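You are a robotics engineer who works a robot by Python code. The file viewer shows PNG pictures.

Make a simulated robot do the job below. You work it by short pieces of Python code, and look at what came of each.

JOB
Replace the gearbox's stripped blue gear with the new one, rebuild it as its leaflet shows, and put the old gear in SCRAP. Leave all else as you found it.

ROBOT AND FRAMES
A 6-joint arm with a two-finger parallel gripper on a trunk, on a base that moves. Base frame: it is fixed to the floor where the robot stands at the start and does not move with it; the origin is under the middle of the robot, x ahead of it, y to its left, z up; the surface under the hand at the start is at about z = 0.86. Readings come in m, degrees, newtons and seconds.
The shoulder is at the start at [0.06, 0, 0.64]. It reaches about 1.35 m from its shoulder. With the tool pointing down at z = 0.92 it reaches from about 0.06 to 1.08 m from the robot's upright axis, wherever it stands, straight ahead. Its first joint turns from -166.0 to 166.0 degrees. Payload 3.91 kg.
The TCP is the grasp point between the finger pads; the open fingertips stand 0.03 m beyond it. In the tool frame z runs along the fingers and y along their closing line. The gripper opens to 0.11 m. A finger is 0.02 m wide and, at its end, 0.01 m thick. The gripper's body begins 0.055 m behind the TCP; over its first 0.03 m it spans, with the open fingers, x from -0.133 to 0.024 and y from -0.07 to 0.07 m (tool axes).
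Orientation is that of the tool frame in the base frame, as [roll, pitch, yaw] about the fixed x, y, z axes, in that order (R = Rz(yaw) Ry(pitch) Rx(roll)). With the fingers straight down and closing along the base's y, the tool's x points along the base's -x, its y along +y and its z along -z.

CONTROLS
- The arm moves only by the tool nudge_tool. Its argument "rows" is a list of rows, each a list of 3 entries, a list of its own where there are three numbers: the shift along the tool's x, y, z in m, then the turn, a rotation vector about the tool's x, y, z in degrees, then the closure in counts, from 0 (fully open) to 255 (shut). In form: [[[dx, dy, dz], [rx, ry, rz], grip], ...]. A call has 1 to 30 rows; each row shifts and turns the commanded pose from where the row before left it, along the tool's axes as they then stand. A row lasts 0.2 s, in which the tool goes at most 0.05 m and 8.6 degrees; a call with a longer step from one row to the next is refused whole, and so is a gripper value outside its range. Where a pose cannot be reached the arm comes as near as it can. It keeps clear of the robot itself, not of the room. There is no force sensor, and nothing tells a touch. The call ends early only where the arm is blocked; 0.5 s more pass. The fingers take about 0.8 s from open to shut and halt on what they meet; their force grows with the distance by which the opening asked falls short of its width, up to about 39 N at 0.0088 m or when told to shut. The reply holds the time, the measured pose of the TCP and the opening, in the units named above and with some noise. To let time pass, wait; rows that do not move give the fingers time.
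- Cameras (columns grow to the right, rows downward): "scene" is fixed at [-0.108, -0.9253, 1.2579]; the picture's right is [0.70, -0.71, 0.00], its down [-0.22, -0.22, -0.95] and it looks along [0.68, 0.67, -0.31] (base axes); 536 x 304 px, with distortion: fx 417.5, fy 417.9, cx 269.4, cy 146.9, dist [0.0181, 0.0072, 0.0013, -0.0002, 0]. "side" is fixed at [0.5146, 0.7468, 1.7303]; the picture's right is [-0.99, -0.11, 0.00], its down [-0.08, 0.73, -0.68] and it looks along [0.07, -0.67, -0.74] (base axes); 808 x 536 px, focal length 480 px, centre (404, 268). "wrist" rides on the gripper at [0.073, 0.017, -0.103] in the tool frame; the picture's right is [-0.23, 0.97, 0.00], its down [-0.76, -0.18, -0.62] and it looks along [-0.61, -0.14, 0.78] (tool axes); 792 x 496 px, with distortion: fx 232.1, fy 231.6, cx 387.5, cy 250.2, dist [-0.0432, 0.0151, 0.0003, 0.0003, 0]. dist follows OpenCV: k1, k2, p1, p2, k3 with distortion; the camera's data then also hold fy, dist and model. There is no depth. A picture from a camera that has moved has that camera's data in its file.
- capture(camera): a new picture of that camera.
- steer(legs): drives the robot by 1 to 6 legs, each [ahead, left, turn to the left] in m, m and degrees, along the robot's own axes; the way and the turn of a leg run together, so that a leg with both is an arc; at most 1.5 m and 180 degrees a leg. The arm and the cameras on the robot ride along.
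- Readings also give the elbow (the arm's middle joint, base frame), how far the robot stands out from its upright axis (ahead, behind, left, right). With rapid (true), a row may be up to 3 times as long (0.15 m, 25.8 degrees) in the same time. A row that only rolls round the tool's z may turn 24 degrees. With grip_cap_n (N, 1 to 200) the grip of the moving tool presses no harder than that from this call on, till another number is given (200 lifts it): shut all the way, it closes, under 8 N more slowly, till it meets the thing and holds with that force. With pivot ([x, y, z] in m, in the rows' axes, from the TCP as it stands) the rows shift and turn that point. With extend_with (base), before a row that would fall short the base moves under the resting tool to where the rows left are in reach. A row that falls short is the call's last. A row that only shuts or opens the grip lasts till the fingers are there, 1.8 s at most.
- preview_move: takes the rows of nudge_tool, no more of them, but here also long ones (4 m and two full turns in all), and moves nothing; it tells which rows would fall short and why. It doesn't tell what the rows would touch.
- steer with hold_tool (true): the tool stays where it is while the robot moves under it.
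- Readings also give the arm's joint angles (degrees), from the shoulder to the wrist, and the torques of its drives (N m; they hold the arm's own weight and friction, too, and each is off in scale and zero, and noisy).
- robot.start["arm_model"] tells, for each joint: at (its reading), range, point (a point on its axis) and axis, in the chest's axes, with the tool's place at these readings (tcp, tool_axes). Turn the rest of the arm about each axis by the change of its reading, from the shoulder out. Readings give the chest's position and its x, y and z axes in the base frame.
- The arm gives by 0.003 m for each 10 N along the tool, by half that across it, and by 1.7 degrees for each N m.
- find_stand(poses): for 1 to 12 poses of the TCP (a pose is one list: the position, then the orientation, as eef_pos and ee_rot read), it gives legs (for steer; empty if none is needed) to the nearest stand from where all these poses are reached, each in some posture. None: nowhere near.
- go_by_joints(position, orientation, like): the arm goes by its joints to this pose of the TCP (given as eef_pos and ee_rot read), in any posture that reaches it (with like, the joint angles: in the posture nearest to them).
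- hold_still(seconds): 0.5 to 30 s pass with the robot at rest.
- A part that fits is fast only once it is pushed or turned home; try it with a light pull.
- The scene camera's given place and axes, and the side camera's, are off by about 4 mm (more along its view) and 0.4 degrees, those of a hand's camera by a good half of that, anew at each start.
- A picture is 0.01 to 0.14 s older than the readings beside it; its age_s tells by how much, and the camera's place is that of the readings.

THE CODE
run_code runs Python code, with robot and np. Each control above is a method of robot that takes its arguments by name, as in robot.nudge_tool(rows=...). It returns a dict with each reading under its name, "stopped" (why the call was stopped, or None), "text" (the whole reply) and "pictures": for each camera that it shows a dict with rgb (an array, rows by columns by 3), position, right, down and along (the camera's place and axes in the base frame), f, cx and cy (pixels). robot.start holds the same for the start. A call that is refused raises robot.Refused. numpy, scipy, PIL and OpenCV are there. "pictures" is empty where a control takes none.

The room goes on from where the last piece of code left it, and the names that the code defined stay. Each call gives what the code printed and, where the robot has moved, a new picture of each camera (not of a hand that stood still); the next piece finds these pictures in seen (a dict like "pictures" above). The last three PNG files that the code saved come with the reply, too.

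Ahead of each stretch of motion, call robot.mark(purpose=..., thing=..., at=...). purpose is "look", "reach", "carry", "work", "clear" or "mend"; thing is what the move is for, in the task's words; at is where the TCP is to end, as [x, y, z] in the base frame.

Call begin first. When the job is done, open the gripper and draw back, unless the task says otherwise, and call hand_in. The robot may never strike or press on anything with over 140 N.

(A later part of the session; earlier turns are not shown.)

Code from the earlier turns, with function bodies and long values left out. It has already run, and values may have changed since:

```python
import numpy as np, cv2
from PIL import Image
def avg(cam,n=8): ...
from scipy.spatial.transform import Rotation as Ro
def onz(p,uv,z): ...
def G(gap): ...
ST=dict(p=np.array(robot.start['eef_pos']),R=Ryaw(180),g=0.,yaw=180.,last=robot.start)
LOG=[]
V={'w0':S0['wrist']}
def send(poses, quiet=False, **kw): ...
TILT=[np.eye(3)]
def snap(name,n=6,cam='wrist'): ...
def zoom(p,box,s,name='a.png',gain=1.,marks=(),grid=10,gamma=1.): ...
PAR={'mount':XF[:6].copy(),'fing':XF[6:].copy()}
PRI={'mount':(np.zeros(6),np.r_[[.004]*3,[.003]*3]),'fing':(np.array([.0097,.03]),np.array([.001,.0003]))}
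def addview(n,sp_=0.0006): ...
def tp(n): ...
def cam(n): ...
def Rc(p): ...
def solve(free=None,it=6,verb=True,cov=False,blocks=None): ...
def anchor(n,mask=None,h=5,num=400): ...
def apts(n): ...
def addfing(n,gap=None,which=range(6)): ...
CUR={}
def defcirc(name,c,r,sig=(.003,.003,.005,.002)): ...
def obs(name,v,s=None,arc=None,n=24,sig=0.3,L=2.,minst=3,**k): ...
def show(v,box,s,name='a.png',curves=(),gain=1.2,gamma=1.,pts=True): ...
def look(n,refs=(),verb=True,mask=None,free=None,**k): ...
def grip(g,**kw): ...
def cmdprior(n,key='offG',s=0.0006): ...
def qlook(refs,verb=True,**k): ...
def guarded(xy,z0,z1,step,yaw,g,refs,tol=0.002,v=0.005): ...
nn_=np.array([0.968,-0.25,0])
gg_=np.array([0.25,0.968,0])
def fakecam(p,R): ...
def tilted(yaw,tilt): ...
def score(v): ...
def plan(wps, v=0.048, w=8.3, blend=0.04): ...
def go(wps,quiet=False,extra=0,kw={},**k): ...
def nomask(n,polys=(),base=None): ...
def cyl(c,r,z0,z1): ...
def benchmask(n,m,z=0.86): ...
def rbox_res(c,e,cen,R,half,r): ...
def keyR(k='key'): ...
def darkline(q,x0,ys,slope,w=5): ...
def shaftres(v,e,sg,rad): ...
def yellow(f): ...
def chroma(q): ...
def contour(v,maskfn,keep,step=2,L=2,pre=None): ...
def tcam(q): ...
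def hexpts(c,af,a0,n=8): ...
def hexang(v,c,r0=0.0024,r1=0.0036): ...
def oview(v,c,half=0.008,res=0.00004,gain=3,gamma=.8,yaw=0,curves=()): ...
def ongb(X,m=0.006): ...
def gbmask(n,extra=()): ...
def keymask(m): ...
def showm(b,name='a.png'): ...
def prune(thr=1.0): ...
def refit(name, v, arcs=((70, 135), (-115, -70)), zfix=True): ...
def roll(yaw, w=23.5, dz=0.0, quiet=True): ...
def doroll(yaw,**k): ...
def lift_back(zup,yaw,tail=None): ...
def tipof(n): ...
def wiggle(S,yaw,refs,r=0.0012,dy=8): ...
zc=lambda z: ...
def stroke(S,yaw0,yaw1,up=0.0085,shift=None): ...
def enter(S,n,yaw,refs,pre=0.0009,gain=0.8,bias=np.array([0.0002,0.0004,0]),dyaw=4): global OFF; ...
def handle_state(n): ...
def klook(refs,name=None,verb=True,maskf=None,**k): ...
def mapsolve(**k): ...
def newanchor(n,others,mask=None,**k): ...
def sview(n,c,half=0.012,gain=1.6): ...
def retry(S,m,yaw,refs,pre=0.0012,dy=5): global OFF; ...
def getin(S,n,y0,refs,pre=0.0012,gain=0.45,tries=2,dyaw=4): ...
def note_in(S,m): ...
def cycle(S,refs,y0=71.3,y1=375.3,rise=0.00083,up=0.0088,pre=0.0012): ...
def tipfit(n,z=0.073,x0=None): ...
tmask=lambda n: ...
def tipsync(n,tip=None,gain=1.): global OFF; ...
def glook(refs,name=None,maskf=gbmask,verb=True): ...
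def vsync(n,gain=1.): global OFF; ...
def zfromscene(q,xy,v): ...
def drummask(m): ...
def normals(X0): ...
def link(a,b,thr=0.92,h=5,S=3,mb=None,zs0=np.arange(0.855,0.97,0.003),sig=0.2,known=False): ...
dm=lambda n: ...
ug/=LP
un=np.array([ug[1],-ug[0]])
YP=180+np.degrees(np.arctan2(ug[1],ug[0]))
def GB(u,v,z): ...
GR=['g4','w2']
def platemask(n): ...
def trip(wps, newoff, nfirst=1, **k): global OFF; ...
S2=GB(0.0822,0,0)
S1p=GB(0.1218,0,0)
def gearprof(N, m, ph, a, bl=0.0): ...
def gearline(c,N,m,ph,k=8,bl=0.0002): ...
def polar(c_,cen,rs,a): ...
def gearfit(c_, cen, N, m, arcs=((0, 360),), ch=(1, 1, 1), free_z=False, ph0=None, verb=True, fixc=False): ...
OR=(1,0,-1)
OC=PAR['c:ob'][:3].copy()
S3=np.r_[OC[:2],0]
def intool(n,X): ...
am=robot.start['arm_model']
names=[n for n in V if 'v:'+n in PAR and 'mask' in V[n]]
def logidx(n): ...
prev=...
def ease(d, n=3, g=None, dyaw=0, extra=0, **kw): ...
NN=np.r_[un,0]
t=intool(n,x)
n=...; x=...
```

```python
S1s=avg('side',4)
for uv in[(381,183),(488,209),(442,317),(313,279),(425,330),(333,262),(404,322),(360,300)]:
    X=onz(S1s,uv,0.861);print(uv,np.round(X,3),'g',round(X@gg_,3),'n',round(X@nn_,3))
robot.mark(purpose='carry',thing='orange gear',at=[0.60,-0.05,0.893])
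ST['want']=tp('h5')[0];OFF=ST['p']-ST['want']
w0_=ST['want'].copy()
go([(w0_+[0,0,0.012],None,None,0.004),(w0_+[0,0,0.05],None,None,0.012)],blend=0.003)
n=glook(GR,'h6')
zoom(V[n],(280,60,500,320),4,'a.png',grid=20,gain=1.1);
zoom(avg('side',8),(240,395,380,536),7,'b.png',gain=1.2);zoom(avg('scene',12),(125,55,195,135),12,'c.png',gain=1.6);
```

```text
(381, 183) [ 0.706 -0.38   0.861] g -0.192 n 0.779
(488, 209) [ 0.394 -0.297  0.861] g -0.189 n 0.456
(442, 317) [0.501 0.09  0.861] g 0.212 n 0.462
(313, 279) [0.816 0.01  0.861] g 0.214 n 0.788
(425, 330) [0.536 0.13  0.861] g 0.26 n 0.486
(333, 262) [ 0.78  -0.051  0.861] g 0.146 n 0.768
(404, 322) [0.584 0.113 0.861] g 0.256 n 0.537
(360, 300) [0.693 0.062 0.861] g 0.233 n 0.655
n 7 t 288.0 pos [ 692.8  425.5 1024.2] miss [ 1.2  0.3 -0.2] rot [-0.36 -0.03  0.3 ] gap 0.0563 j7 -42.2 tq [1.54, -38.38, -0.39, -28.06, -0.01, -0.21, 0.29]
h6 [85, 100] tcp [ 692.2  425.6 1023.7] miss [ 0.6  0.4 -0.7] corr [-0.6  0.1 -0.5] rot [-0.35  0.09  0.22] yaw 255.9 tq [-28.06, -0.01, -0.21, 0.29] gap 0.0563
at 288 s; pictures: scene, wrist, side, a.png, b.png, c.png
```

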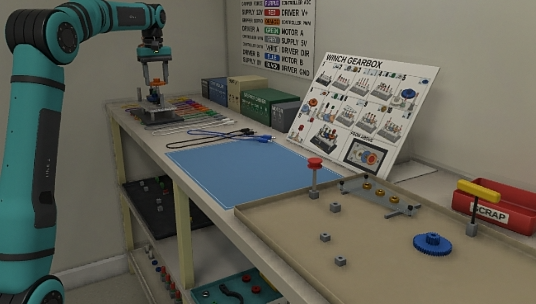

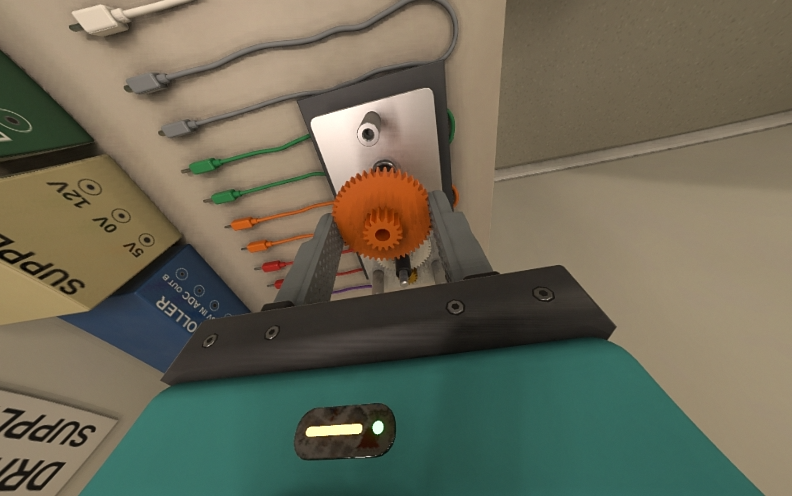

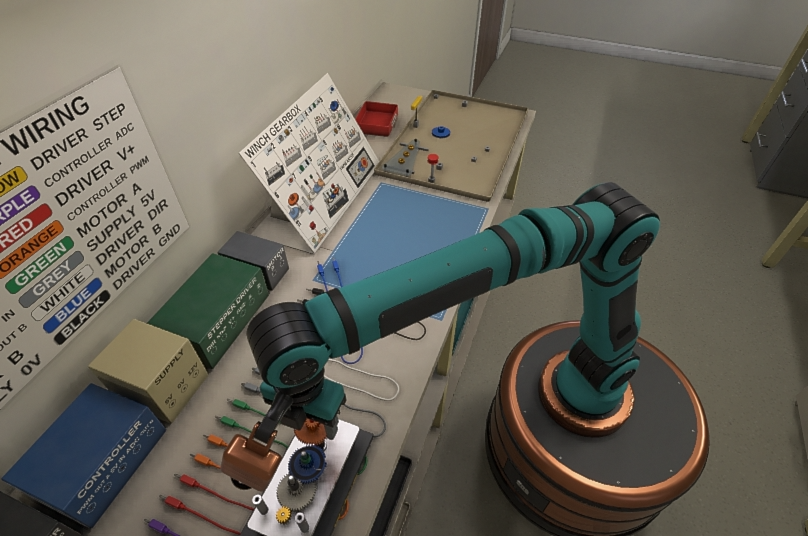

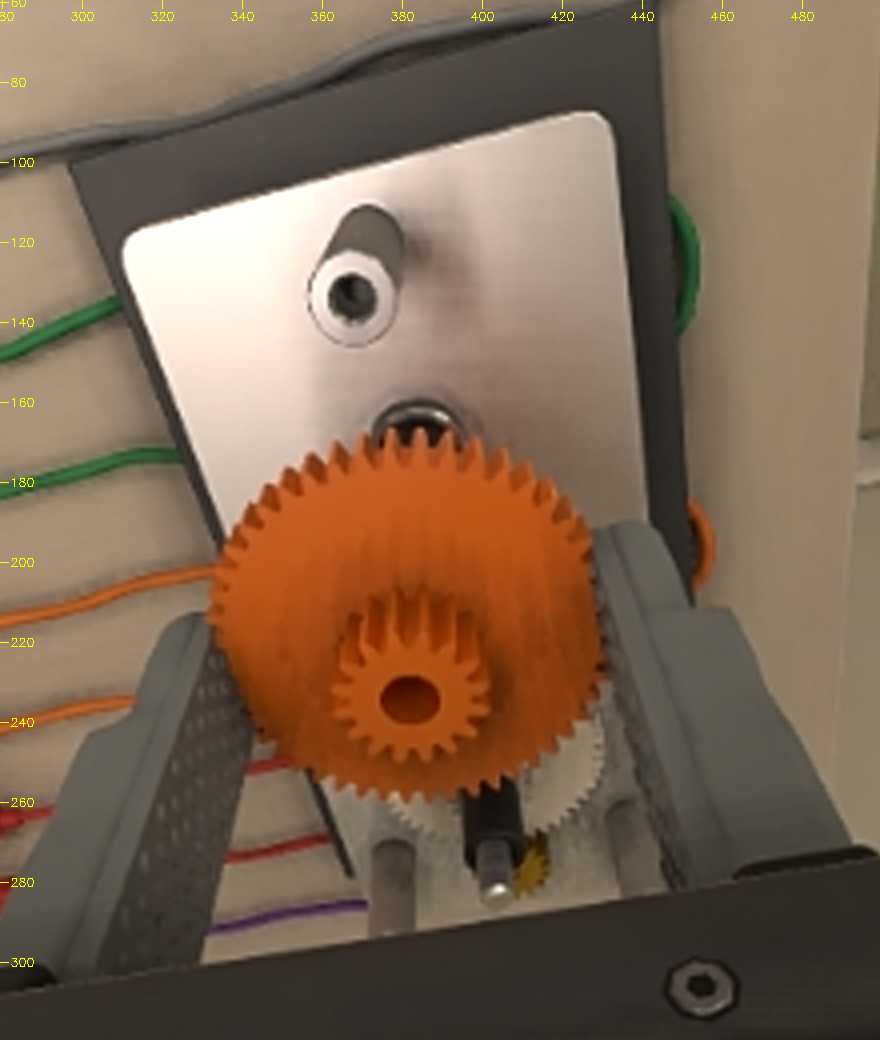

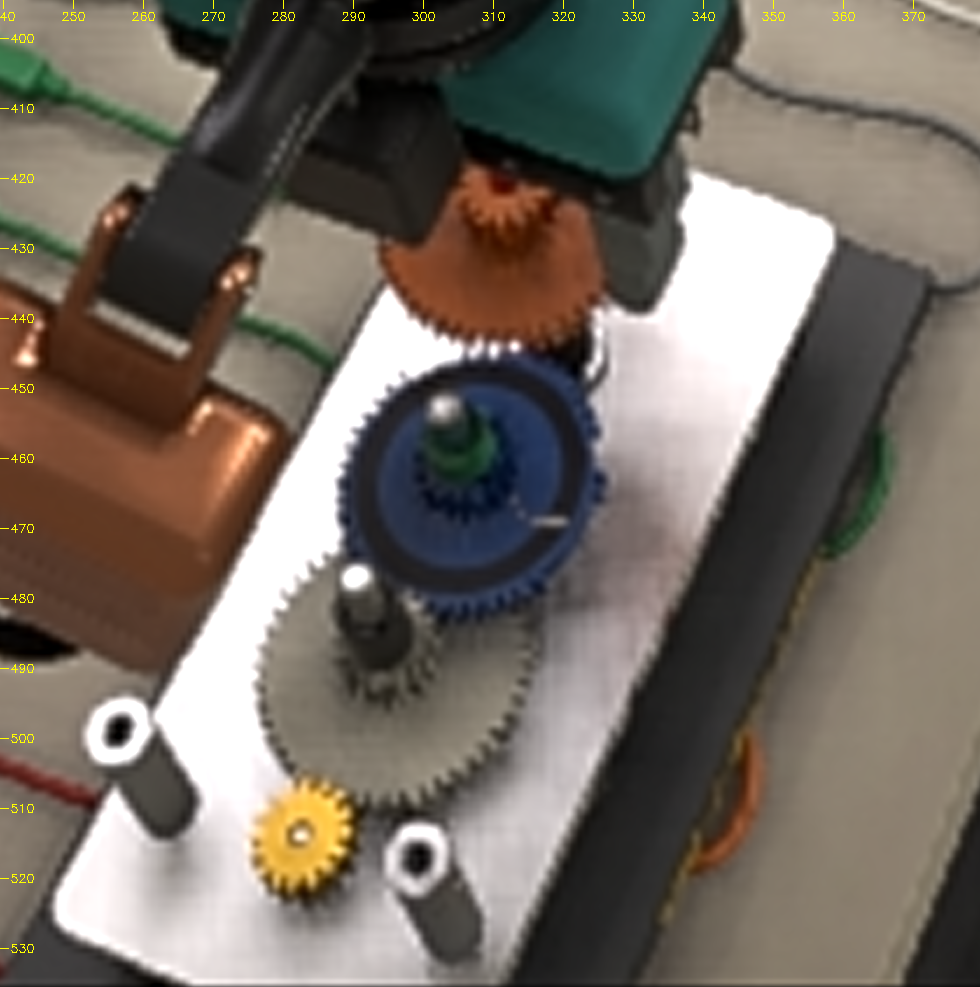

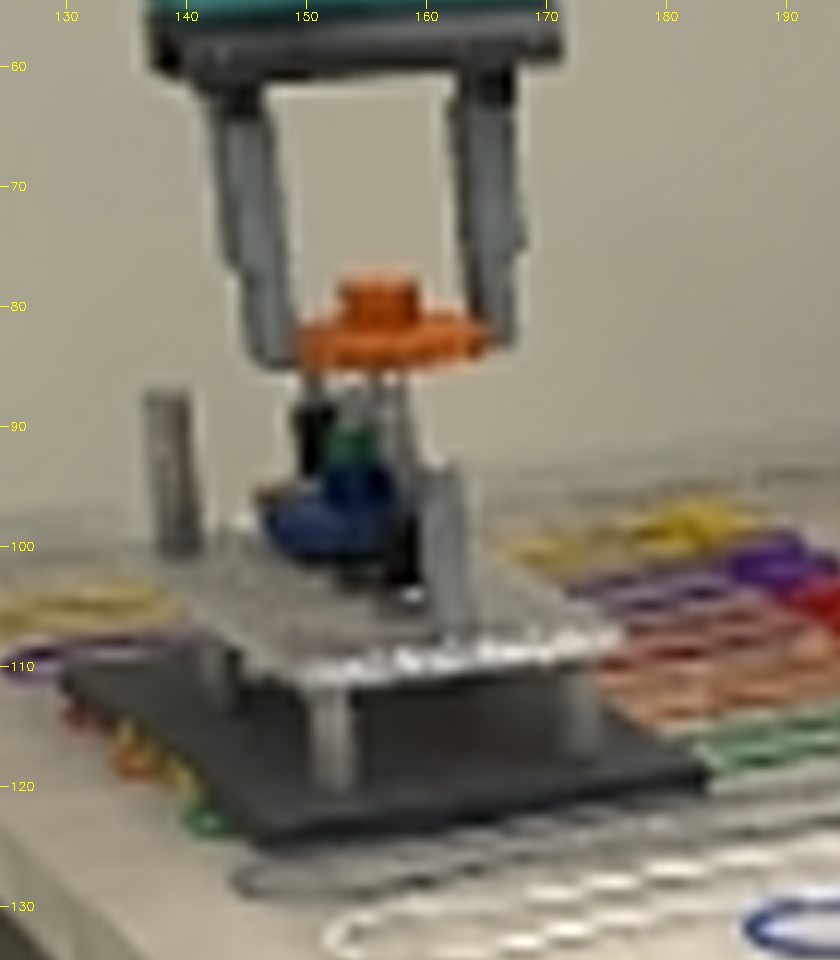

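```python
OFFG=np.array([0.0004,0.0011,-0.0002]);OFFM=np.array([-0.001,0.001,0.0])
MO_=0.15*gg_+0.62*nn_;MB_=0.055*gg_+0.62*nn_
robot.mark(purpose='carry',thing='orange gear',at=list(np.round(MO_+[0,0,0.892],3)))
trip([(ST['want']+[0,0,0.02]-0.02*gg_,YP),(0.40*gg_+0.67*nn_+[0,0,1.03],YP),(MO_+[0,0,0.97],YP),(MO_+[0,0,0.899],YP,None,0.025)],OFFM,blend=0.06)
snap('m1');addview('m1');print(np.round(tp('m1')[0],4))
zoom(V['m1'],(0,0,792,496),2,'a.png',grid=50,gain=1.1);
```

```text
t 292.0 pos [0.6374, -0.0102, 0.8973] want [ 0.6377 -0.0098  0.899 ] gap 0.0563 stopped None tq [1.53, -22.62, 0.35, -28.57, 0.08, -0.23, 0.26]
[ 0.6383 -0.0098  0.8978]
at 292 s; pictures: scene, wrist, side, a.png
```

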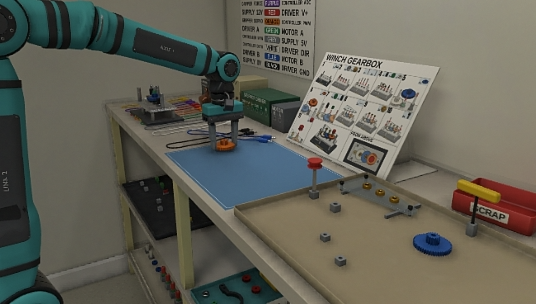

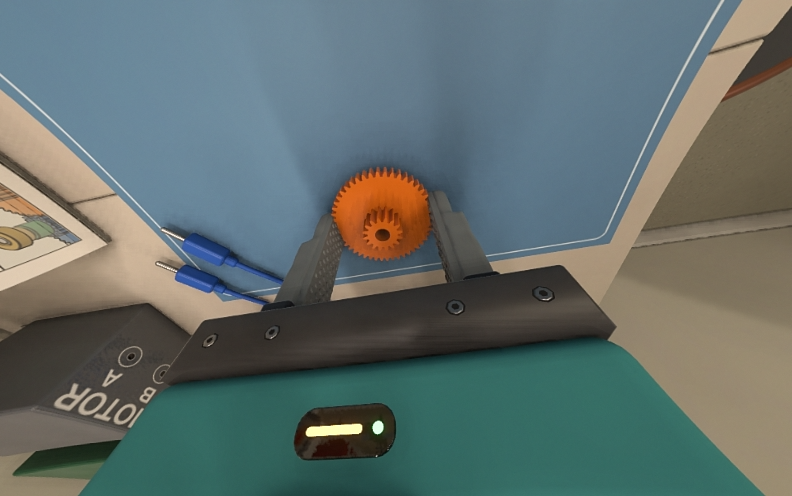

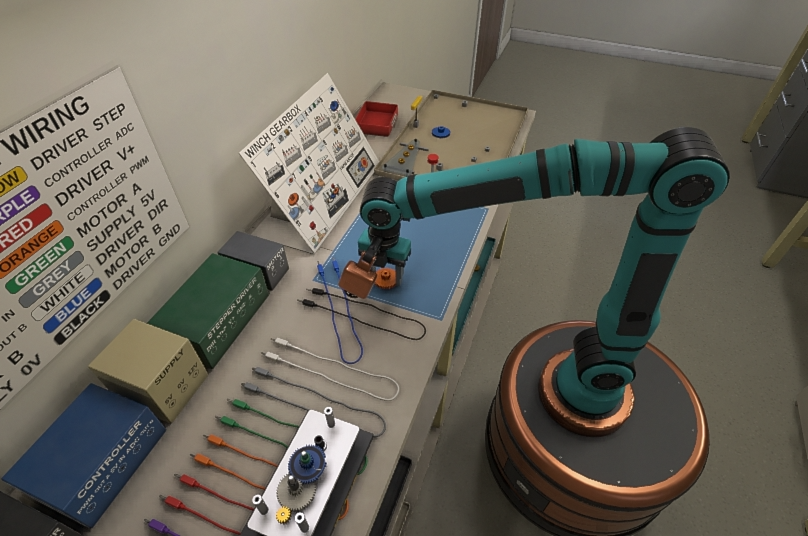

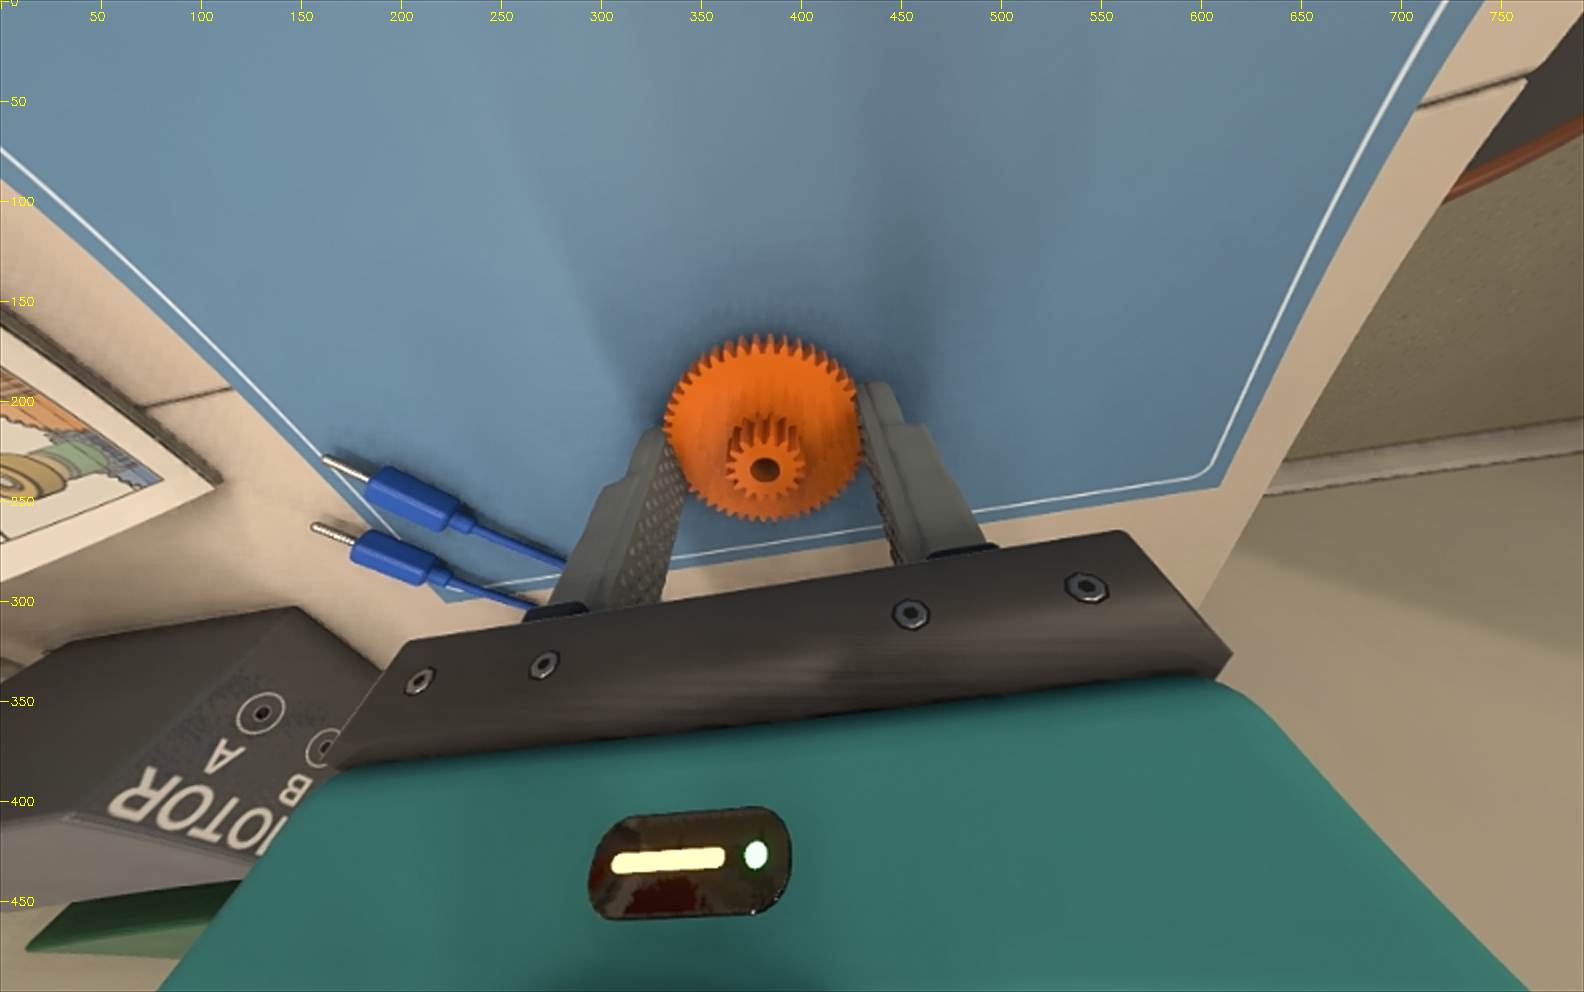

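```python
r=ease([0,0,-0.0078],4);print(r['eef_pos'],r['joint torques'])
snap('m2');addview('m2')
if r['joint torques'][3]>-27.9 or r['eef_pos'][2]<0.892:
    robot.mark(purpose='clear',thing='orange gear',at=list(np.round(MO_+[0,0,0.95],3)))
    grip(G(0.076));snap('m3');addview('m3')
    for n in('m1','m2','m3'):
        p,R=tp(n);c=cam(n);defcirc('tmp',p+R@[0,0,0.0087],0.00418);x=refit('tmp',n,arcs=((0,170),(180,350)));print(n,np.round(p,4),intool(n,x))
    zoom(V['m3'],(280,110,500,320),4,'a.png',grid=20,gain=1.1);
```

```text
[0.6382, -0.0105, 0.8915] [1.83, -21.85, 0.04, -27.85, 0.08, -0.33, 0.33]
grip 79.0 gap 0.0762 t 293.8 [0.6377, -0.0089, 0.8908] [1.45, -21.29, 0.28, -27.91, 0.03, -0.24, 0.25]
m1 [ 0.6383 -0.0098  0.8978] [-0.2  -0.18  8.7 ]
m2 [ 0.638  -0.0104  0.891 ] [-0.21 -0.18  8.7 ]
m3 [ 0.638  -0.0091  0.8906] [1.65 0.33 8.71]
at 294 s; pictures: scene, wrist, side, a.png
```

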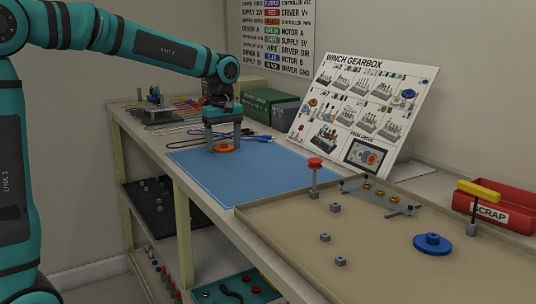

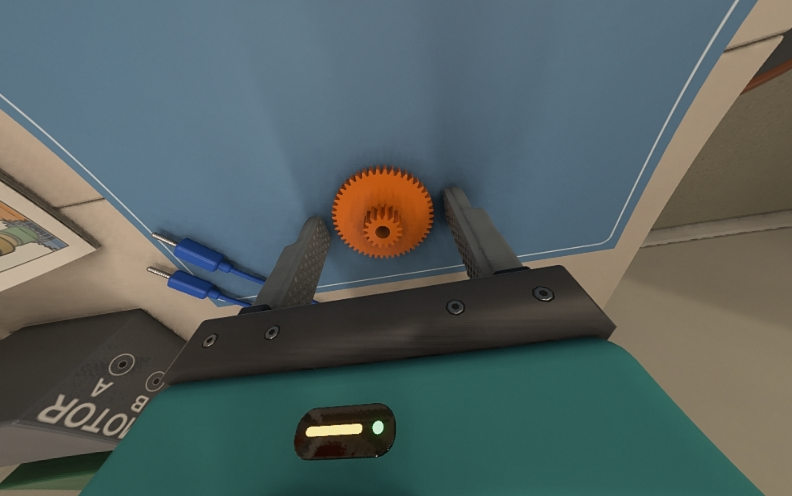

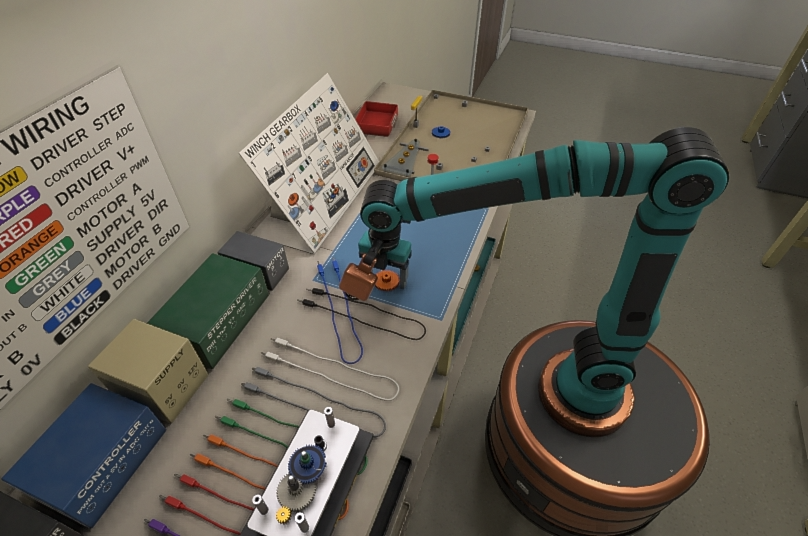

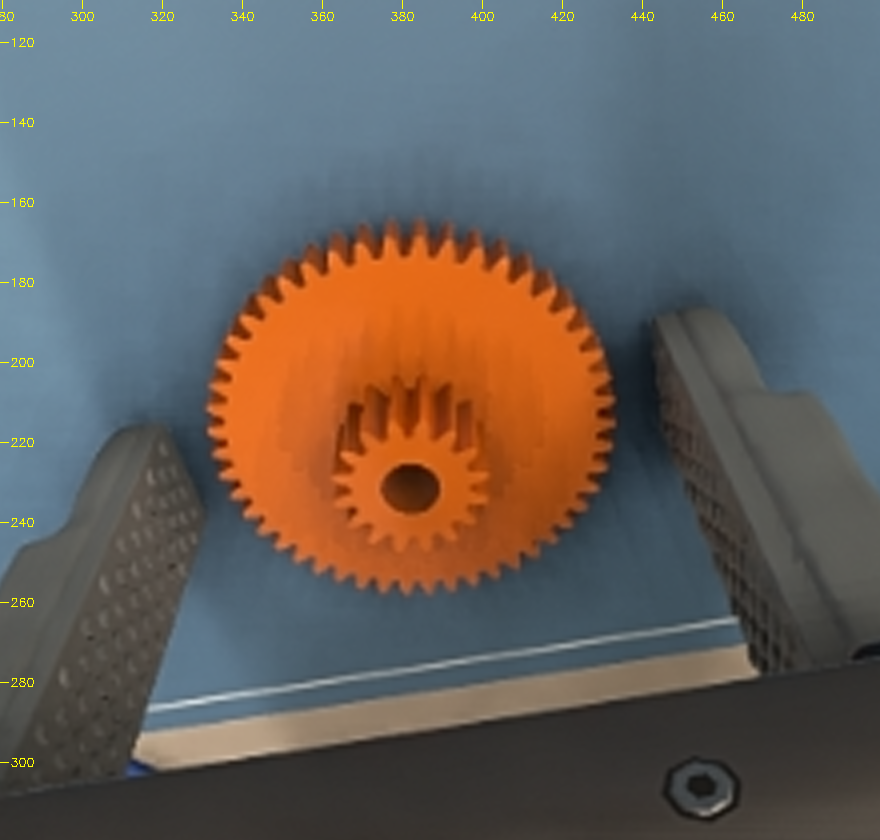

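```python
robot.mark(purpose='reach',thing='stripped blue gear',at=[0.7015,0.4637,0.972])
trip([(MO_+[0,0,0.97],YP,G(0.076)),(0.40*gg_+0.67*nn_+[0,0,1.05],YP,G(0.05)),(S2+[0,0,1.055],YP,G(0.04)),(S2+[0,0,1.018],YP,None,0.02)],OFFG,blend=0.06)
n=glook(GR,'h7');V[n].update({k:v for k,v in avg('wrist',16).items() if k in('rgb','f32')})
zoom(V[n],(300,40,480,280),5,'a.png',grid=20,gain=1.3,gamma=.8);
zoom(avg('side',8),(240,395,380,536),7,'b.png',gain=1.2);
```

```text
t 298.2 pos [0.7007, 0.4636, 1.0173] want [0.7016 0.4638 1.018 ] gap 0.0407 stopped None tq [2.24, -41.65, 0.1, -28.18, 0.18, -0.2, 0.15]
h7 [96, 65] tcp [ 700.5  463.4 1018.2] miss [-1.  -0.4  0.2] corr [-0.1 -0.5  1.1] rot [-0.19 -0.08  0.17] yaw 255.9 tq [-28.18, 0.18, -0.2, 0.15] gap 0.0407
at 298 s; pictures: scene, wrist, side, a.png, b.png
```

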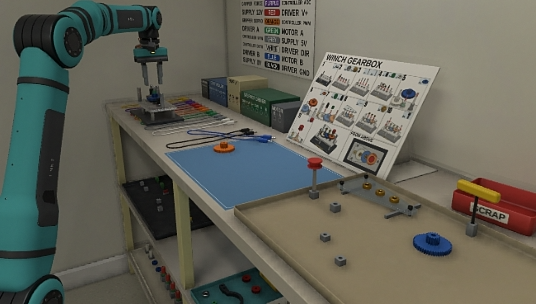

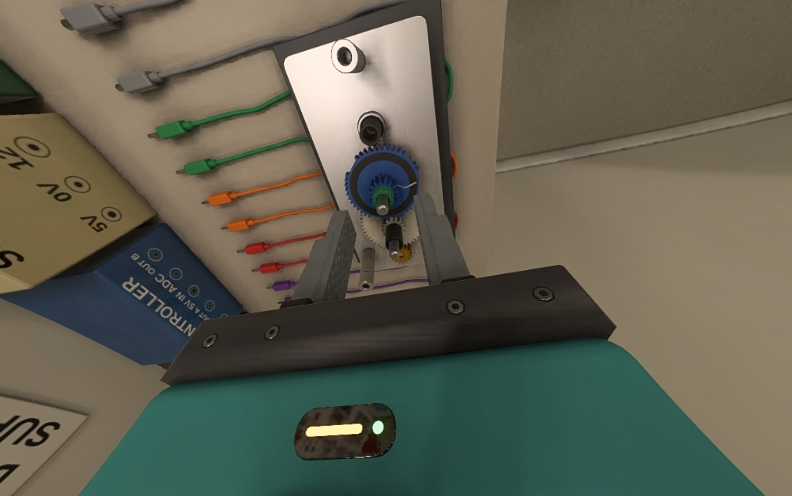

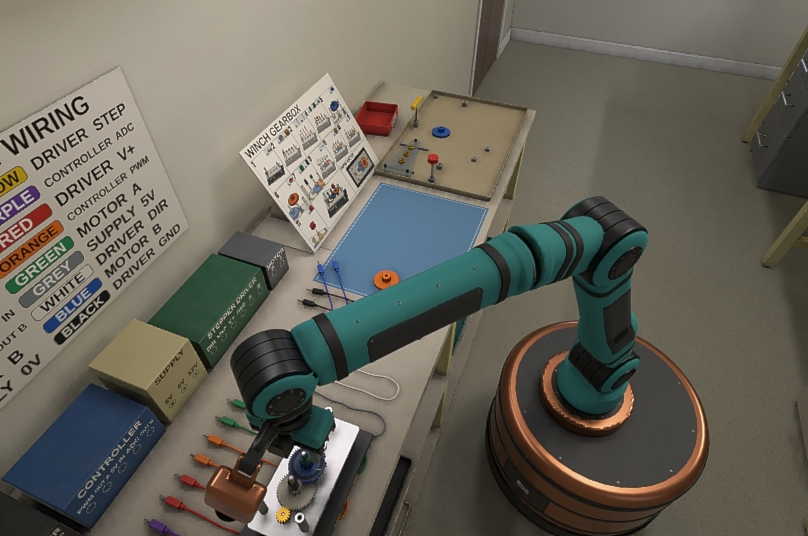

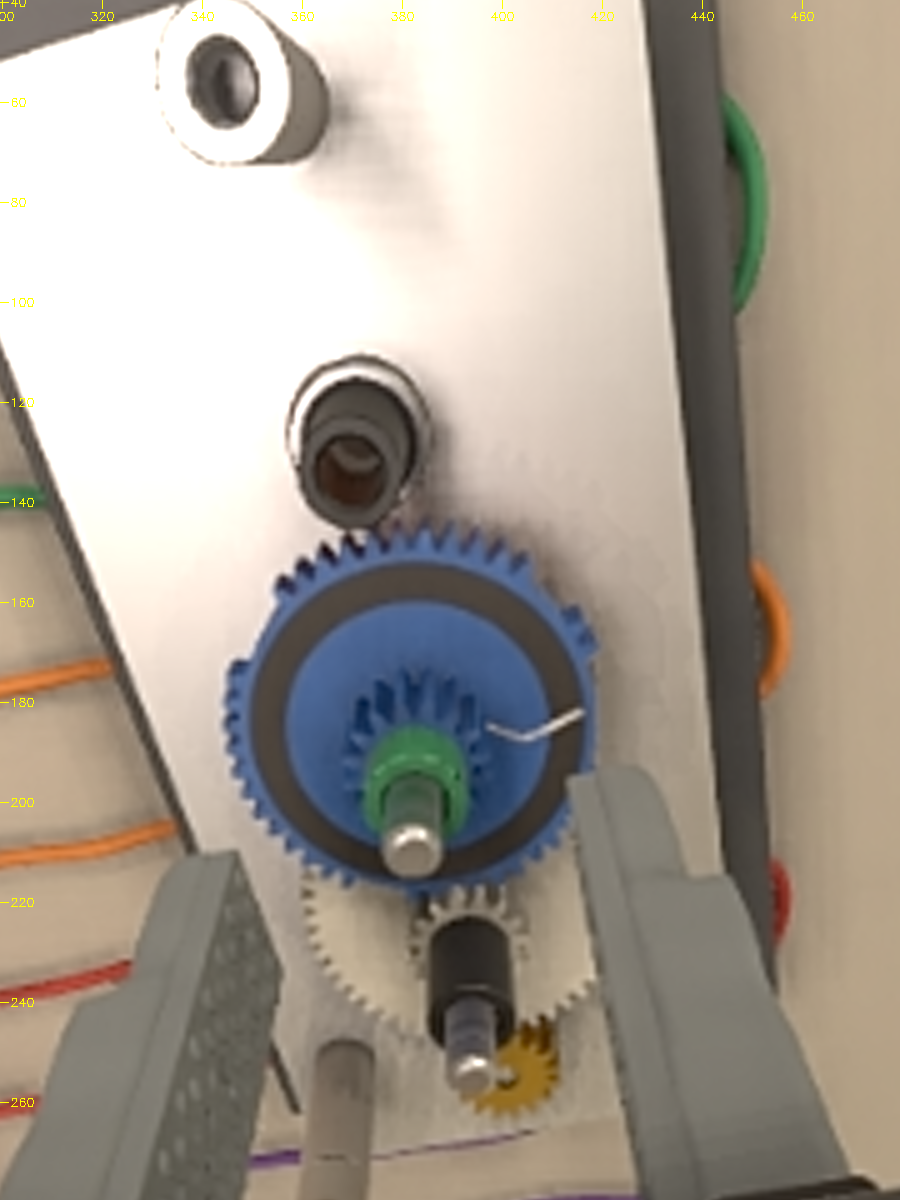

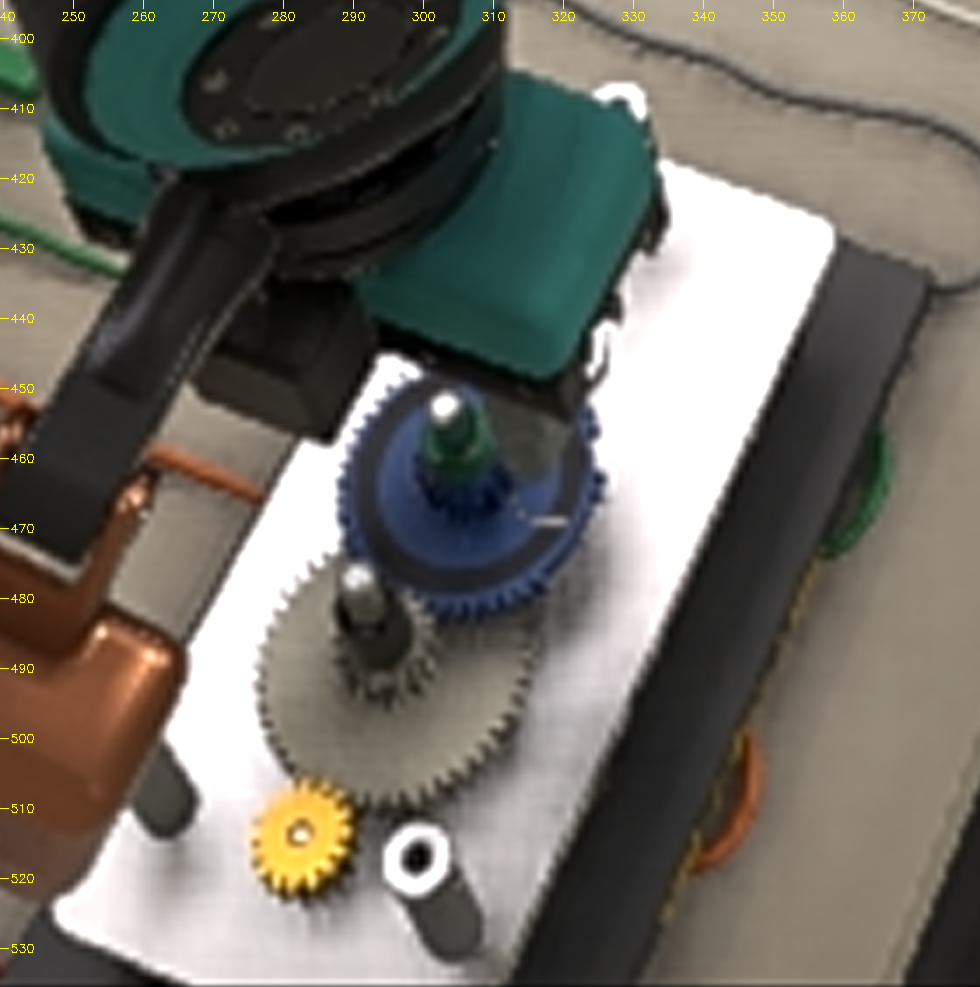

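```python
defcirc('ri',S2+[0,0,0.9395],0.0207);defcirc('ro',S2+[0,0,0.9395],0.0262);defcirc('gs',S2+[0,0,0.9655],0.0068);defcirc('s2',S2+[0,0,0.981],0.0035);defcirc('k3',S3+[0,0,0.9455],0.0046);defcirc('k3o',S3+[0,0,0.9455],0.0068);defcirc('s1',S1p+[0,0,0.981],0.0035)
ims=[]
for v in('h1','h2','h7'):
    ims.append(np.vstack([oview(v,S2+[0,0,0.9395],half=0.034,res=0.00014,gain=1.6,gamma=.8,yaw=YP,curves=[CUR[k][1](np.linspace(0,6.28,60)) for k in('ri','ro')])[:480,:480]]+[np.hstack([oview(v,S2+[0,0,z],half=0.012,res=0.0001,gain=1.6,gamma=.8,yaw=YP,curves=[CUR[k][1](np.linspace(0,6.28,30))]) for k,z in(('gs',.9655),('s2',.981))])]))
Image.fromarray(np.hstack(ims)).save('a.png')
show('h7',(345,100,425,270),7,'b.png',curves=['k3','k3o','gs','s2','s1','ri'],gain=1.6,gamma=.7,pts=False);
```

```text
at 298 s; pictures: a.png, b.png
```

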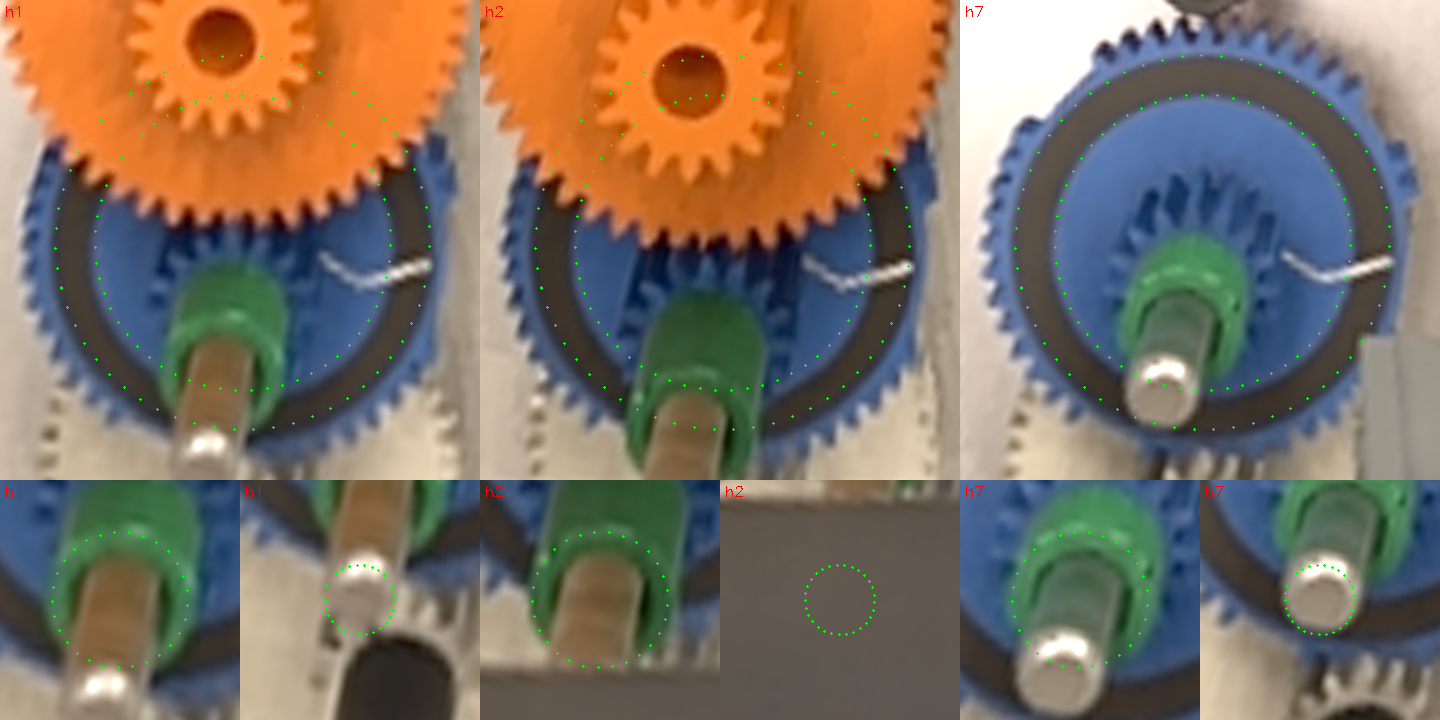

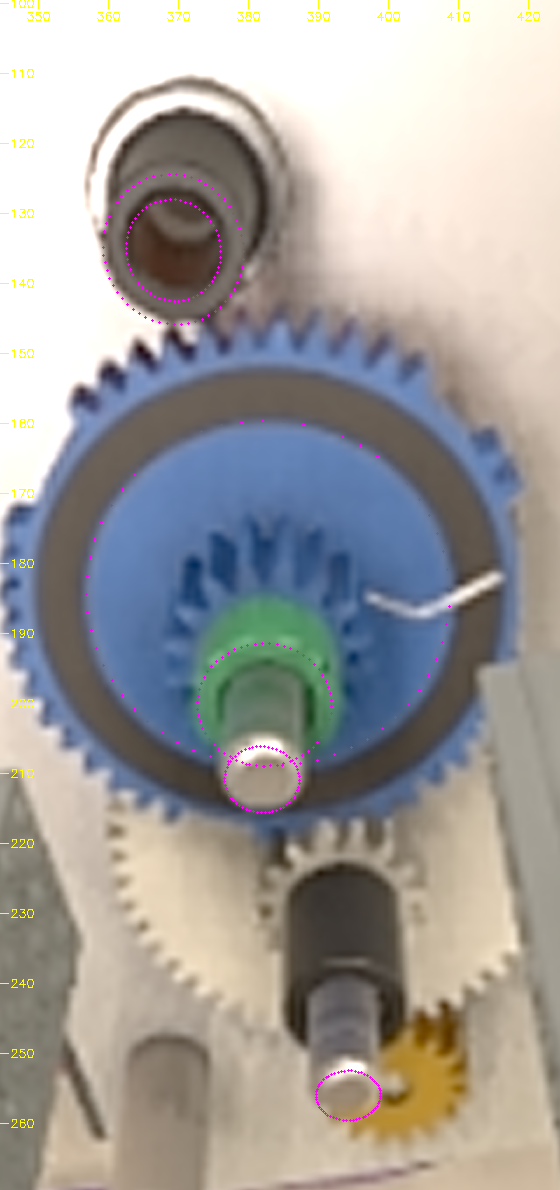

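```python
for it in range(3):
    for v in('h1','h2','h7'):
        obs('ri',v,L=1.5,arc=(75,140) if v!='h7' else (-70,140));obs('ro',v,L=1.5,arc=(75,140) if v!='h7' else (-70,140))
        for k in('ri','ro'):
            s=np.radians(np.r_[np.linspace(-30,40,10),np.linspace(105,150,8)] if v!='h7' else np.r_[np.linspace(-30,40,10),np.linspace(190,330,14)])
            obs(k,v,s=s,L=1.5)
    obs('k3','h7',L=1.5,minst=1)
    PRI['c:k3']=(np.r_[S3[:2],0.9455,0.0046],np.array([.003,.003,.0002,.002]))
    solve(free=['c:ri','c:ro','c:k3'],verb=False)
for k in('ri','ro','k3'):print(k,np.round(PAR['c:'+k]*1e3,2))
gearfit(cam('h7'),PAR['c:ri'][:3],48,0.00124,ch=(0,0,1),arcs=((230,290),(-30,50)),fixc=True)
gearfit(cam('h7'),np.r_[PAR['c:ri'][:2],.9535],16,0.00124,ch=(0,0,1),arcs=((130,380),),fixc=True)
print(intool('h7',PAR['c:ri'][:3]))
```

```text
ri [701.31 463.84 941.28  20.91]
ro [701.36 463.85 941.18  26.7 ]
k3 [691.12 424.7  945.5    5.06]
cen [701.31 463.84 941.28] phase 2.33 mad mm 0.68 amp 11.9
cen [701.31 463.84 953.5 ] phase 8.88 mad mm 0.39 amp 5.9
[-0.85 -0.47 76.95]
at 298 s; pictures: none, as the robot has not moved
```

```python
S2=np.r_[PAR['c:ri'][:2],0]
vsync('h7',0.7)
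go([(S2+[0,0,0.985],YP,G(0.032),0.02),(S2+[0,0,0.9735],YP,None,0.006)],blend=0.004)
n=glook(GR,'h8');V[n].update({k:v for k,v in avg('wrist',16).items() if k in('rgb','f32')})
print(intool(n,PAR['c:ri'][:3]))
zoom(V[n],(300,60,480,300),5,'a.png',grid=20,gain=1.3,gamma=.8);
```

```text
n 5 t 299.5 pos [703.1 465.1 973.3] miss [ 1.8  1.2 -0.2] rot [-0.45 -0.    0.17] gap 0.0322 j7 -40.1 tq [1.61, -41.95, -0.03, -28.73, 0.0, -0.44, 0.24]
h8 [53, 33] tcp [701.5 464.7 973.9] miss [0.1 0.9 0.4] corr [-1.7 -0.3  0.6] rot [-0.42 -0.04  0.06] yaw 255.9 tq [-28.73, 0.0, -0.44, 0.24] gap 0.0322
[ 0.67  0.   32.58]
at 300 s; pictures: scene, wrist, side, a.png
```

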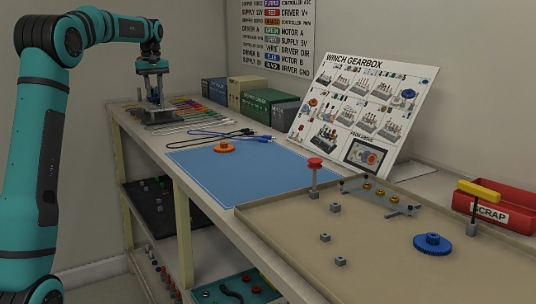

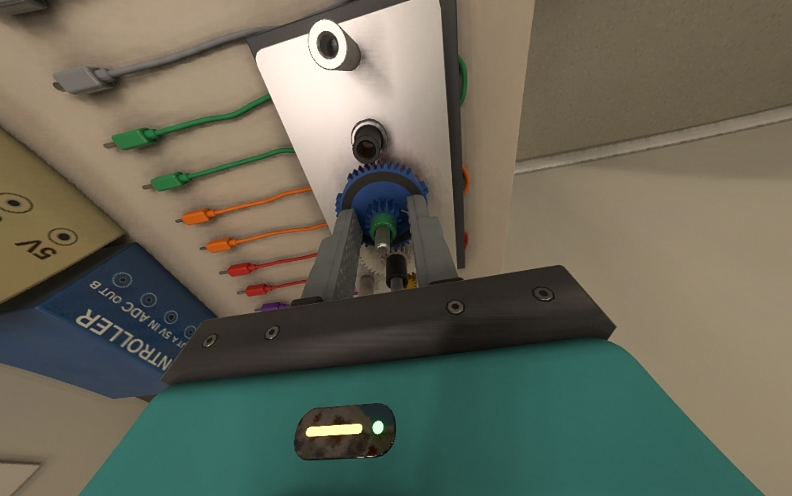

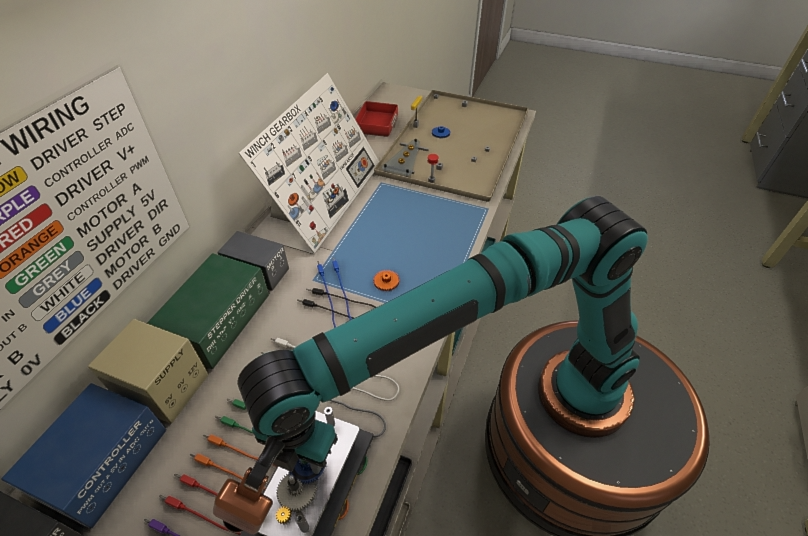

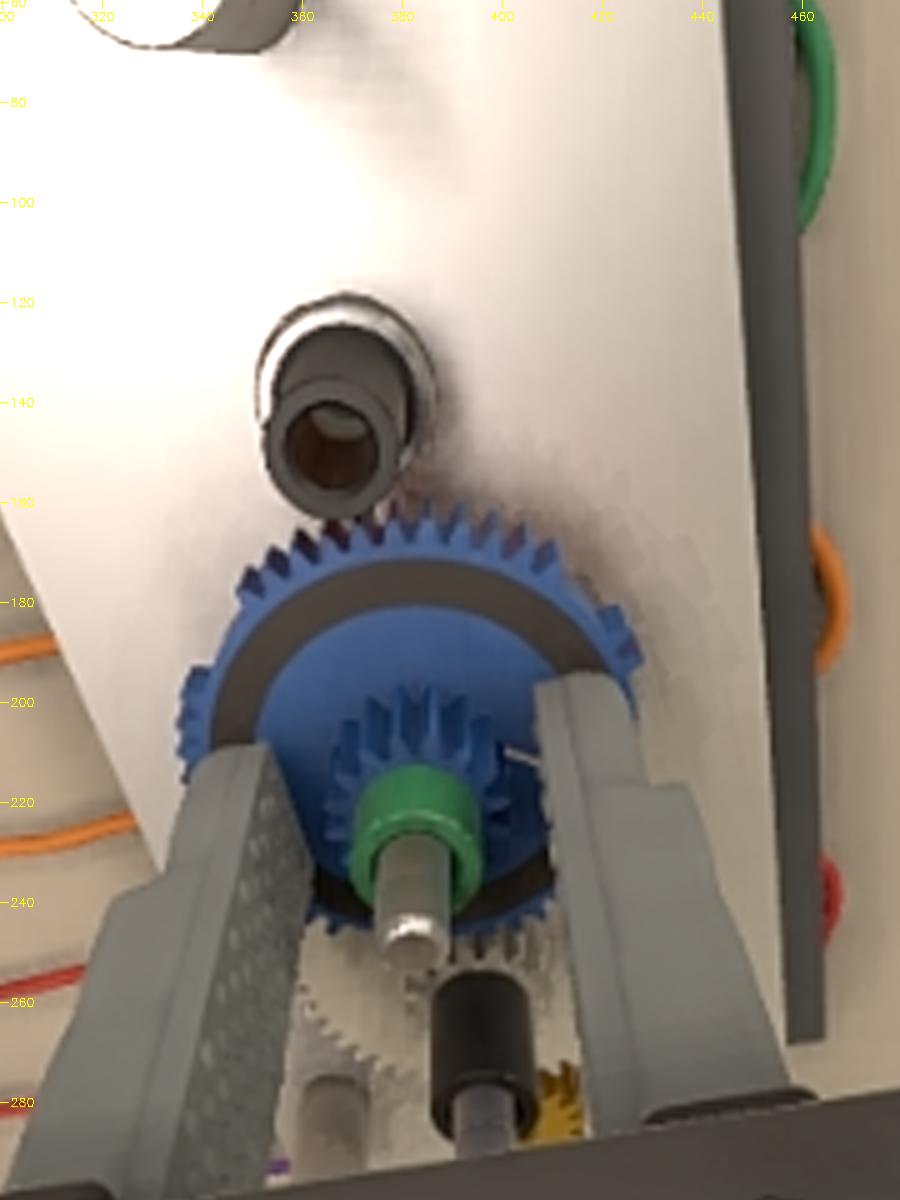

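```python
PRI['c:k3']=(np.r_[S3[:2],0.9455,0.0046],np.array([.003,.003,.003,.002]))
for it in range(3):
    for v in('h7','h8'): obs('k3',v,L=1.5,minst=1);obs('k3o',v,L=1.5,minst=1,arc=(100,260),n=12)
    solve(free=['c:k3','c:k3o'],verb=False)
print(np.round(PAR['c:k3']*1e3,2),np.round(PAR['c:k3o']*1e3,2))
grip(255,grip_cap_n=20)
n=glook(GR,'h9')
robot.mark(purpose='carry',thing='stripped blue gear',at=list(np.round(MB_+[0,0,0.897],3)))
r=ease([0,0,0.013],5)
n=glook(GR,'h10')
Image.fromarray(np.hstack([show(v,(330,100,440,300),5,None,curves=['k3','s2','s1'],gain=1.5,gamma=.8,pts=False) for v in('h9','h10')])).save('a.png')
```

```text
[690.35 424.66 947.54   4.95] [691.05 425.39 943.04   7.51]
grip 255 gap 0.0179 t 300.6 [0.7023, 0.4648, 0.9733] [0.97, -41.66, -0.35, -28.62, -0.04, -0.35, 0.44]
h9 [50, 33] tcp [700.9 464.  973.9] miss [-0.4  0.2  0.4] corr [-1.1 -0.2  1.3] rot [-0.36  0.01  0.05] yaw 255.9 tq [-28.62, -0.04, -0.35, 0.44] gap 0.0179
h10 [74, 51] tcp [702.3 463.4 986.2] miss [ 1.  -0.4 12.7] corr [-1.1 -0.2 -0.8] rot [-0.39  0.11  0.12] yaw 255.9 tq [-28.9, 0.12, -0.32, 0.28] gap 0.0179
at 302 s; pictures: scene, wrist, side, a.png
```

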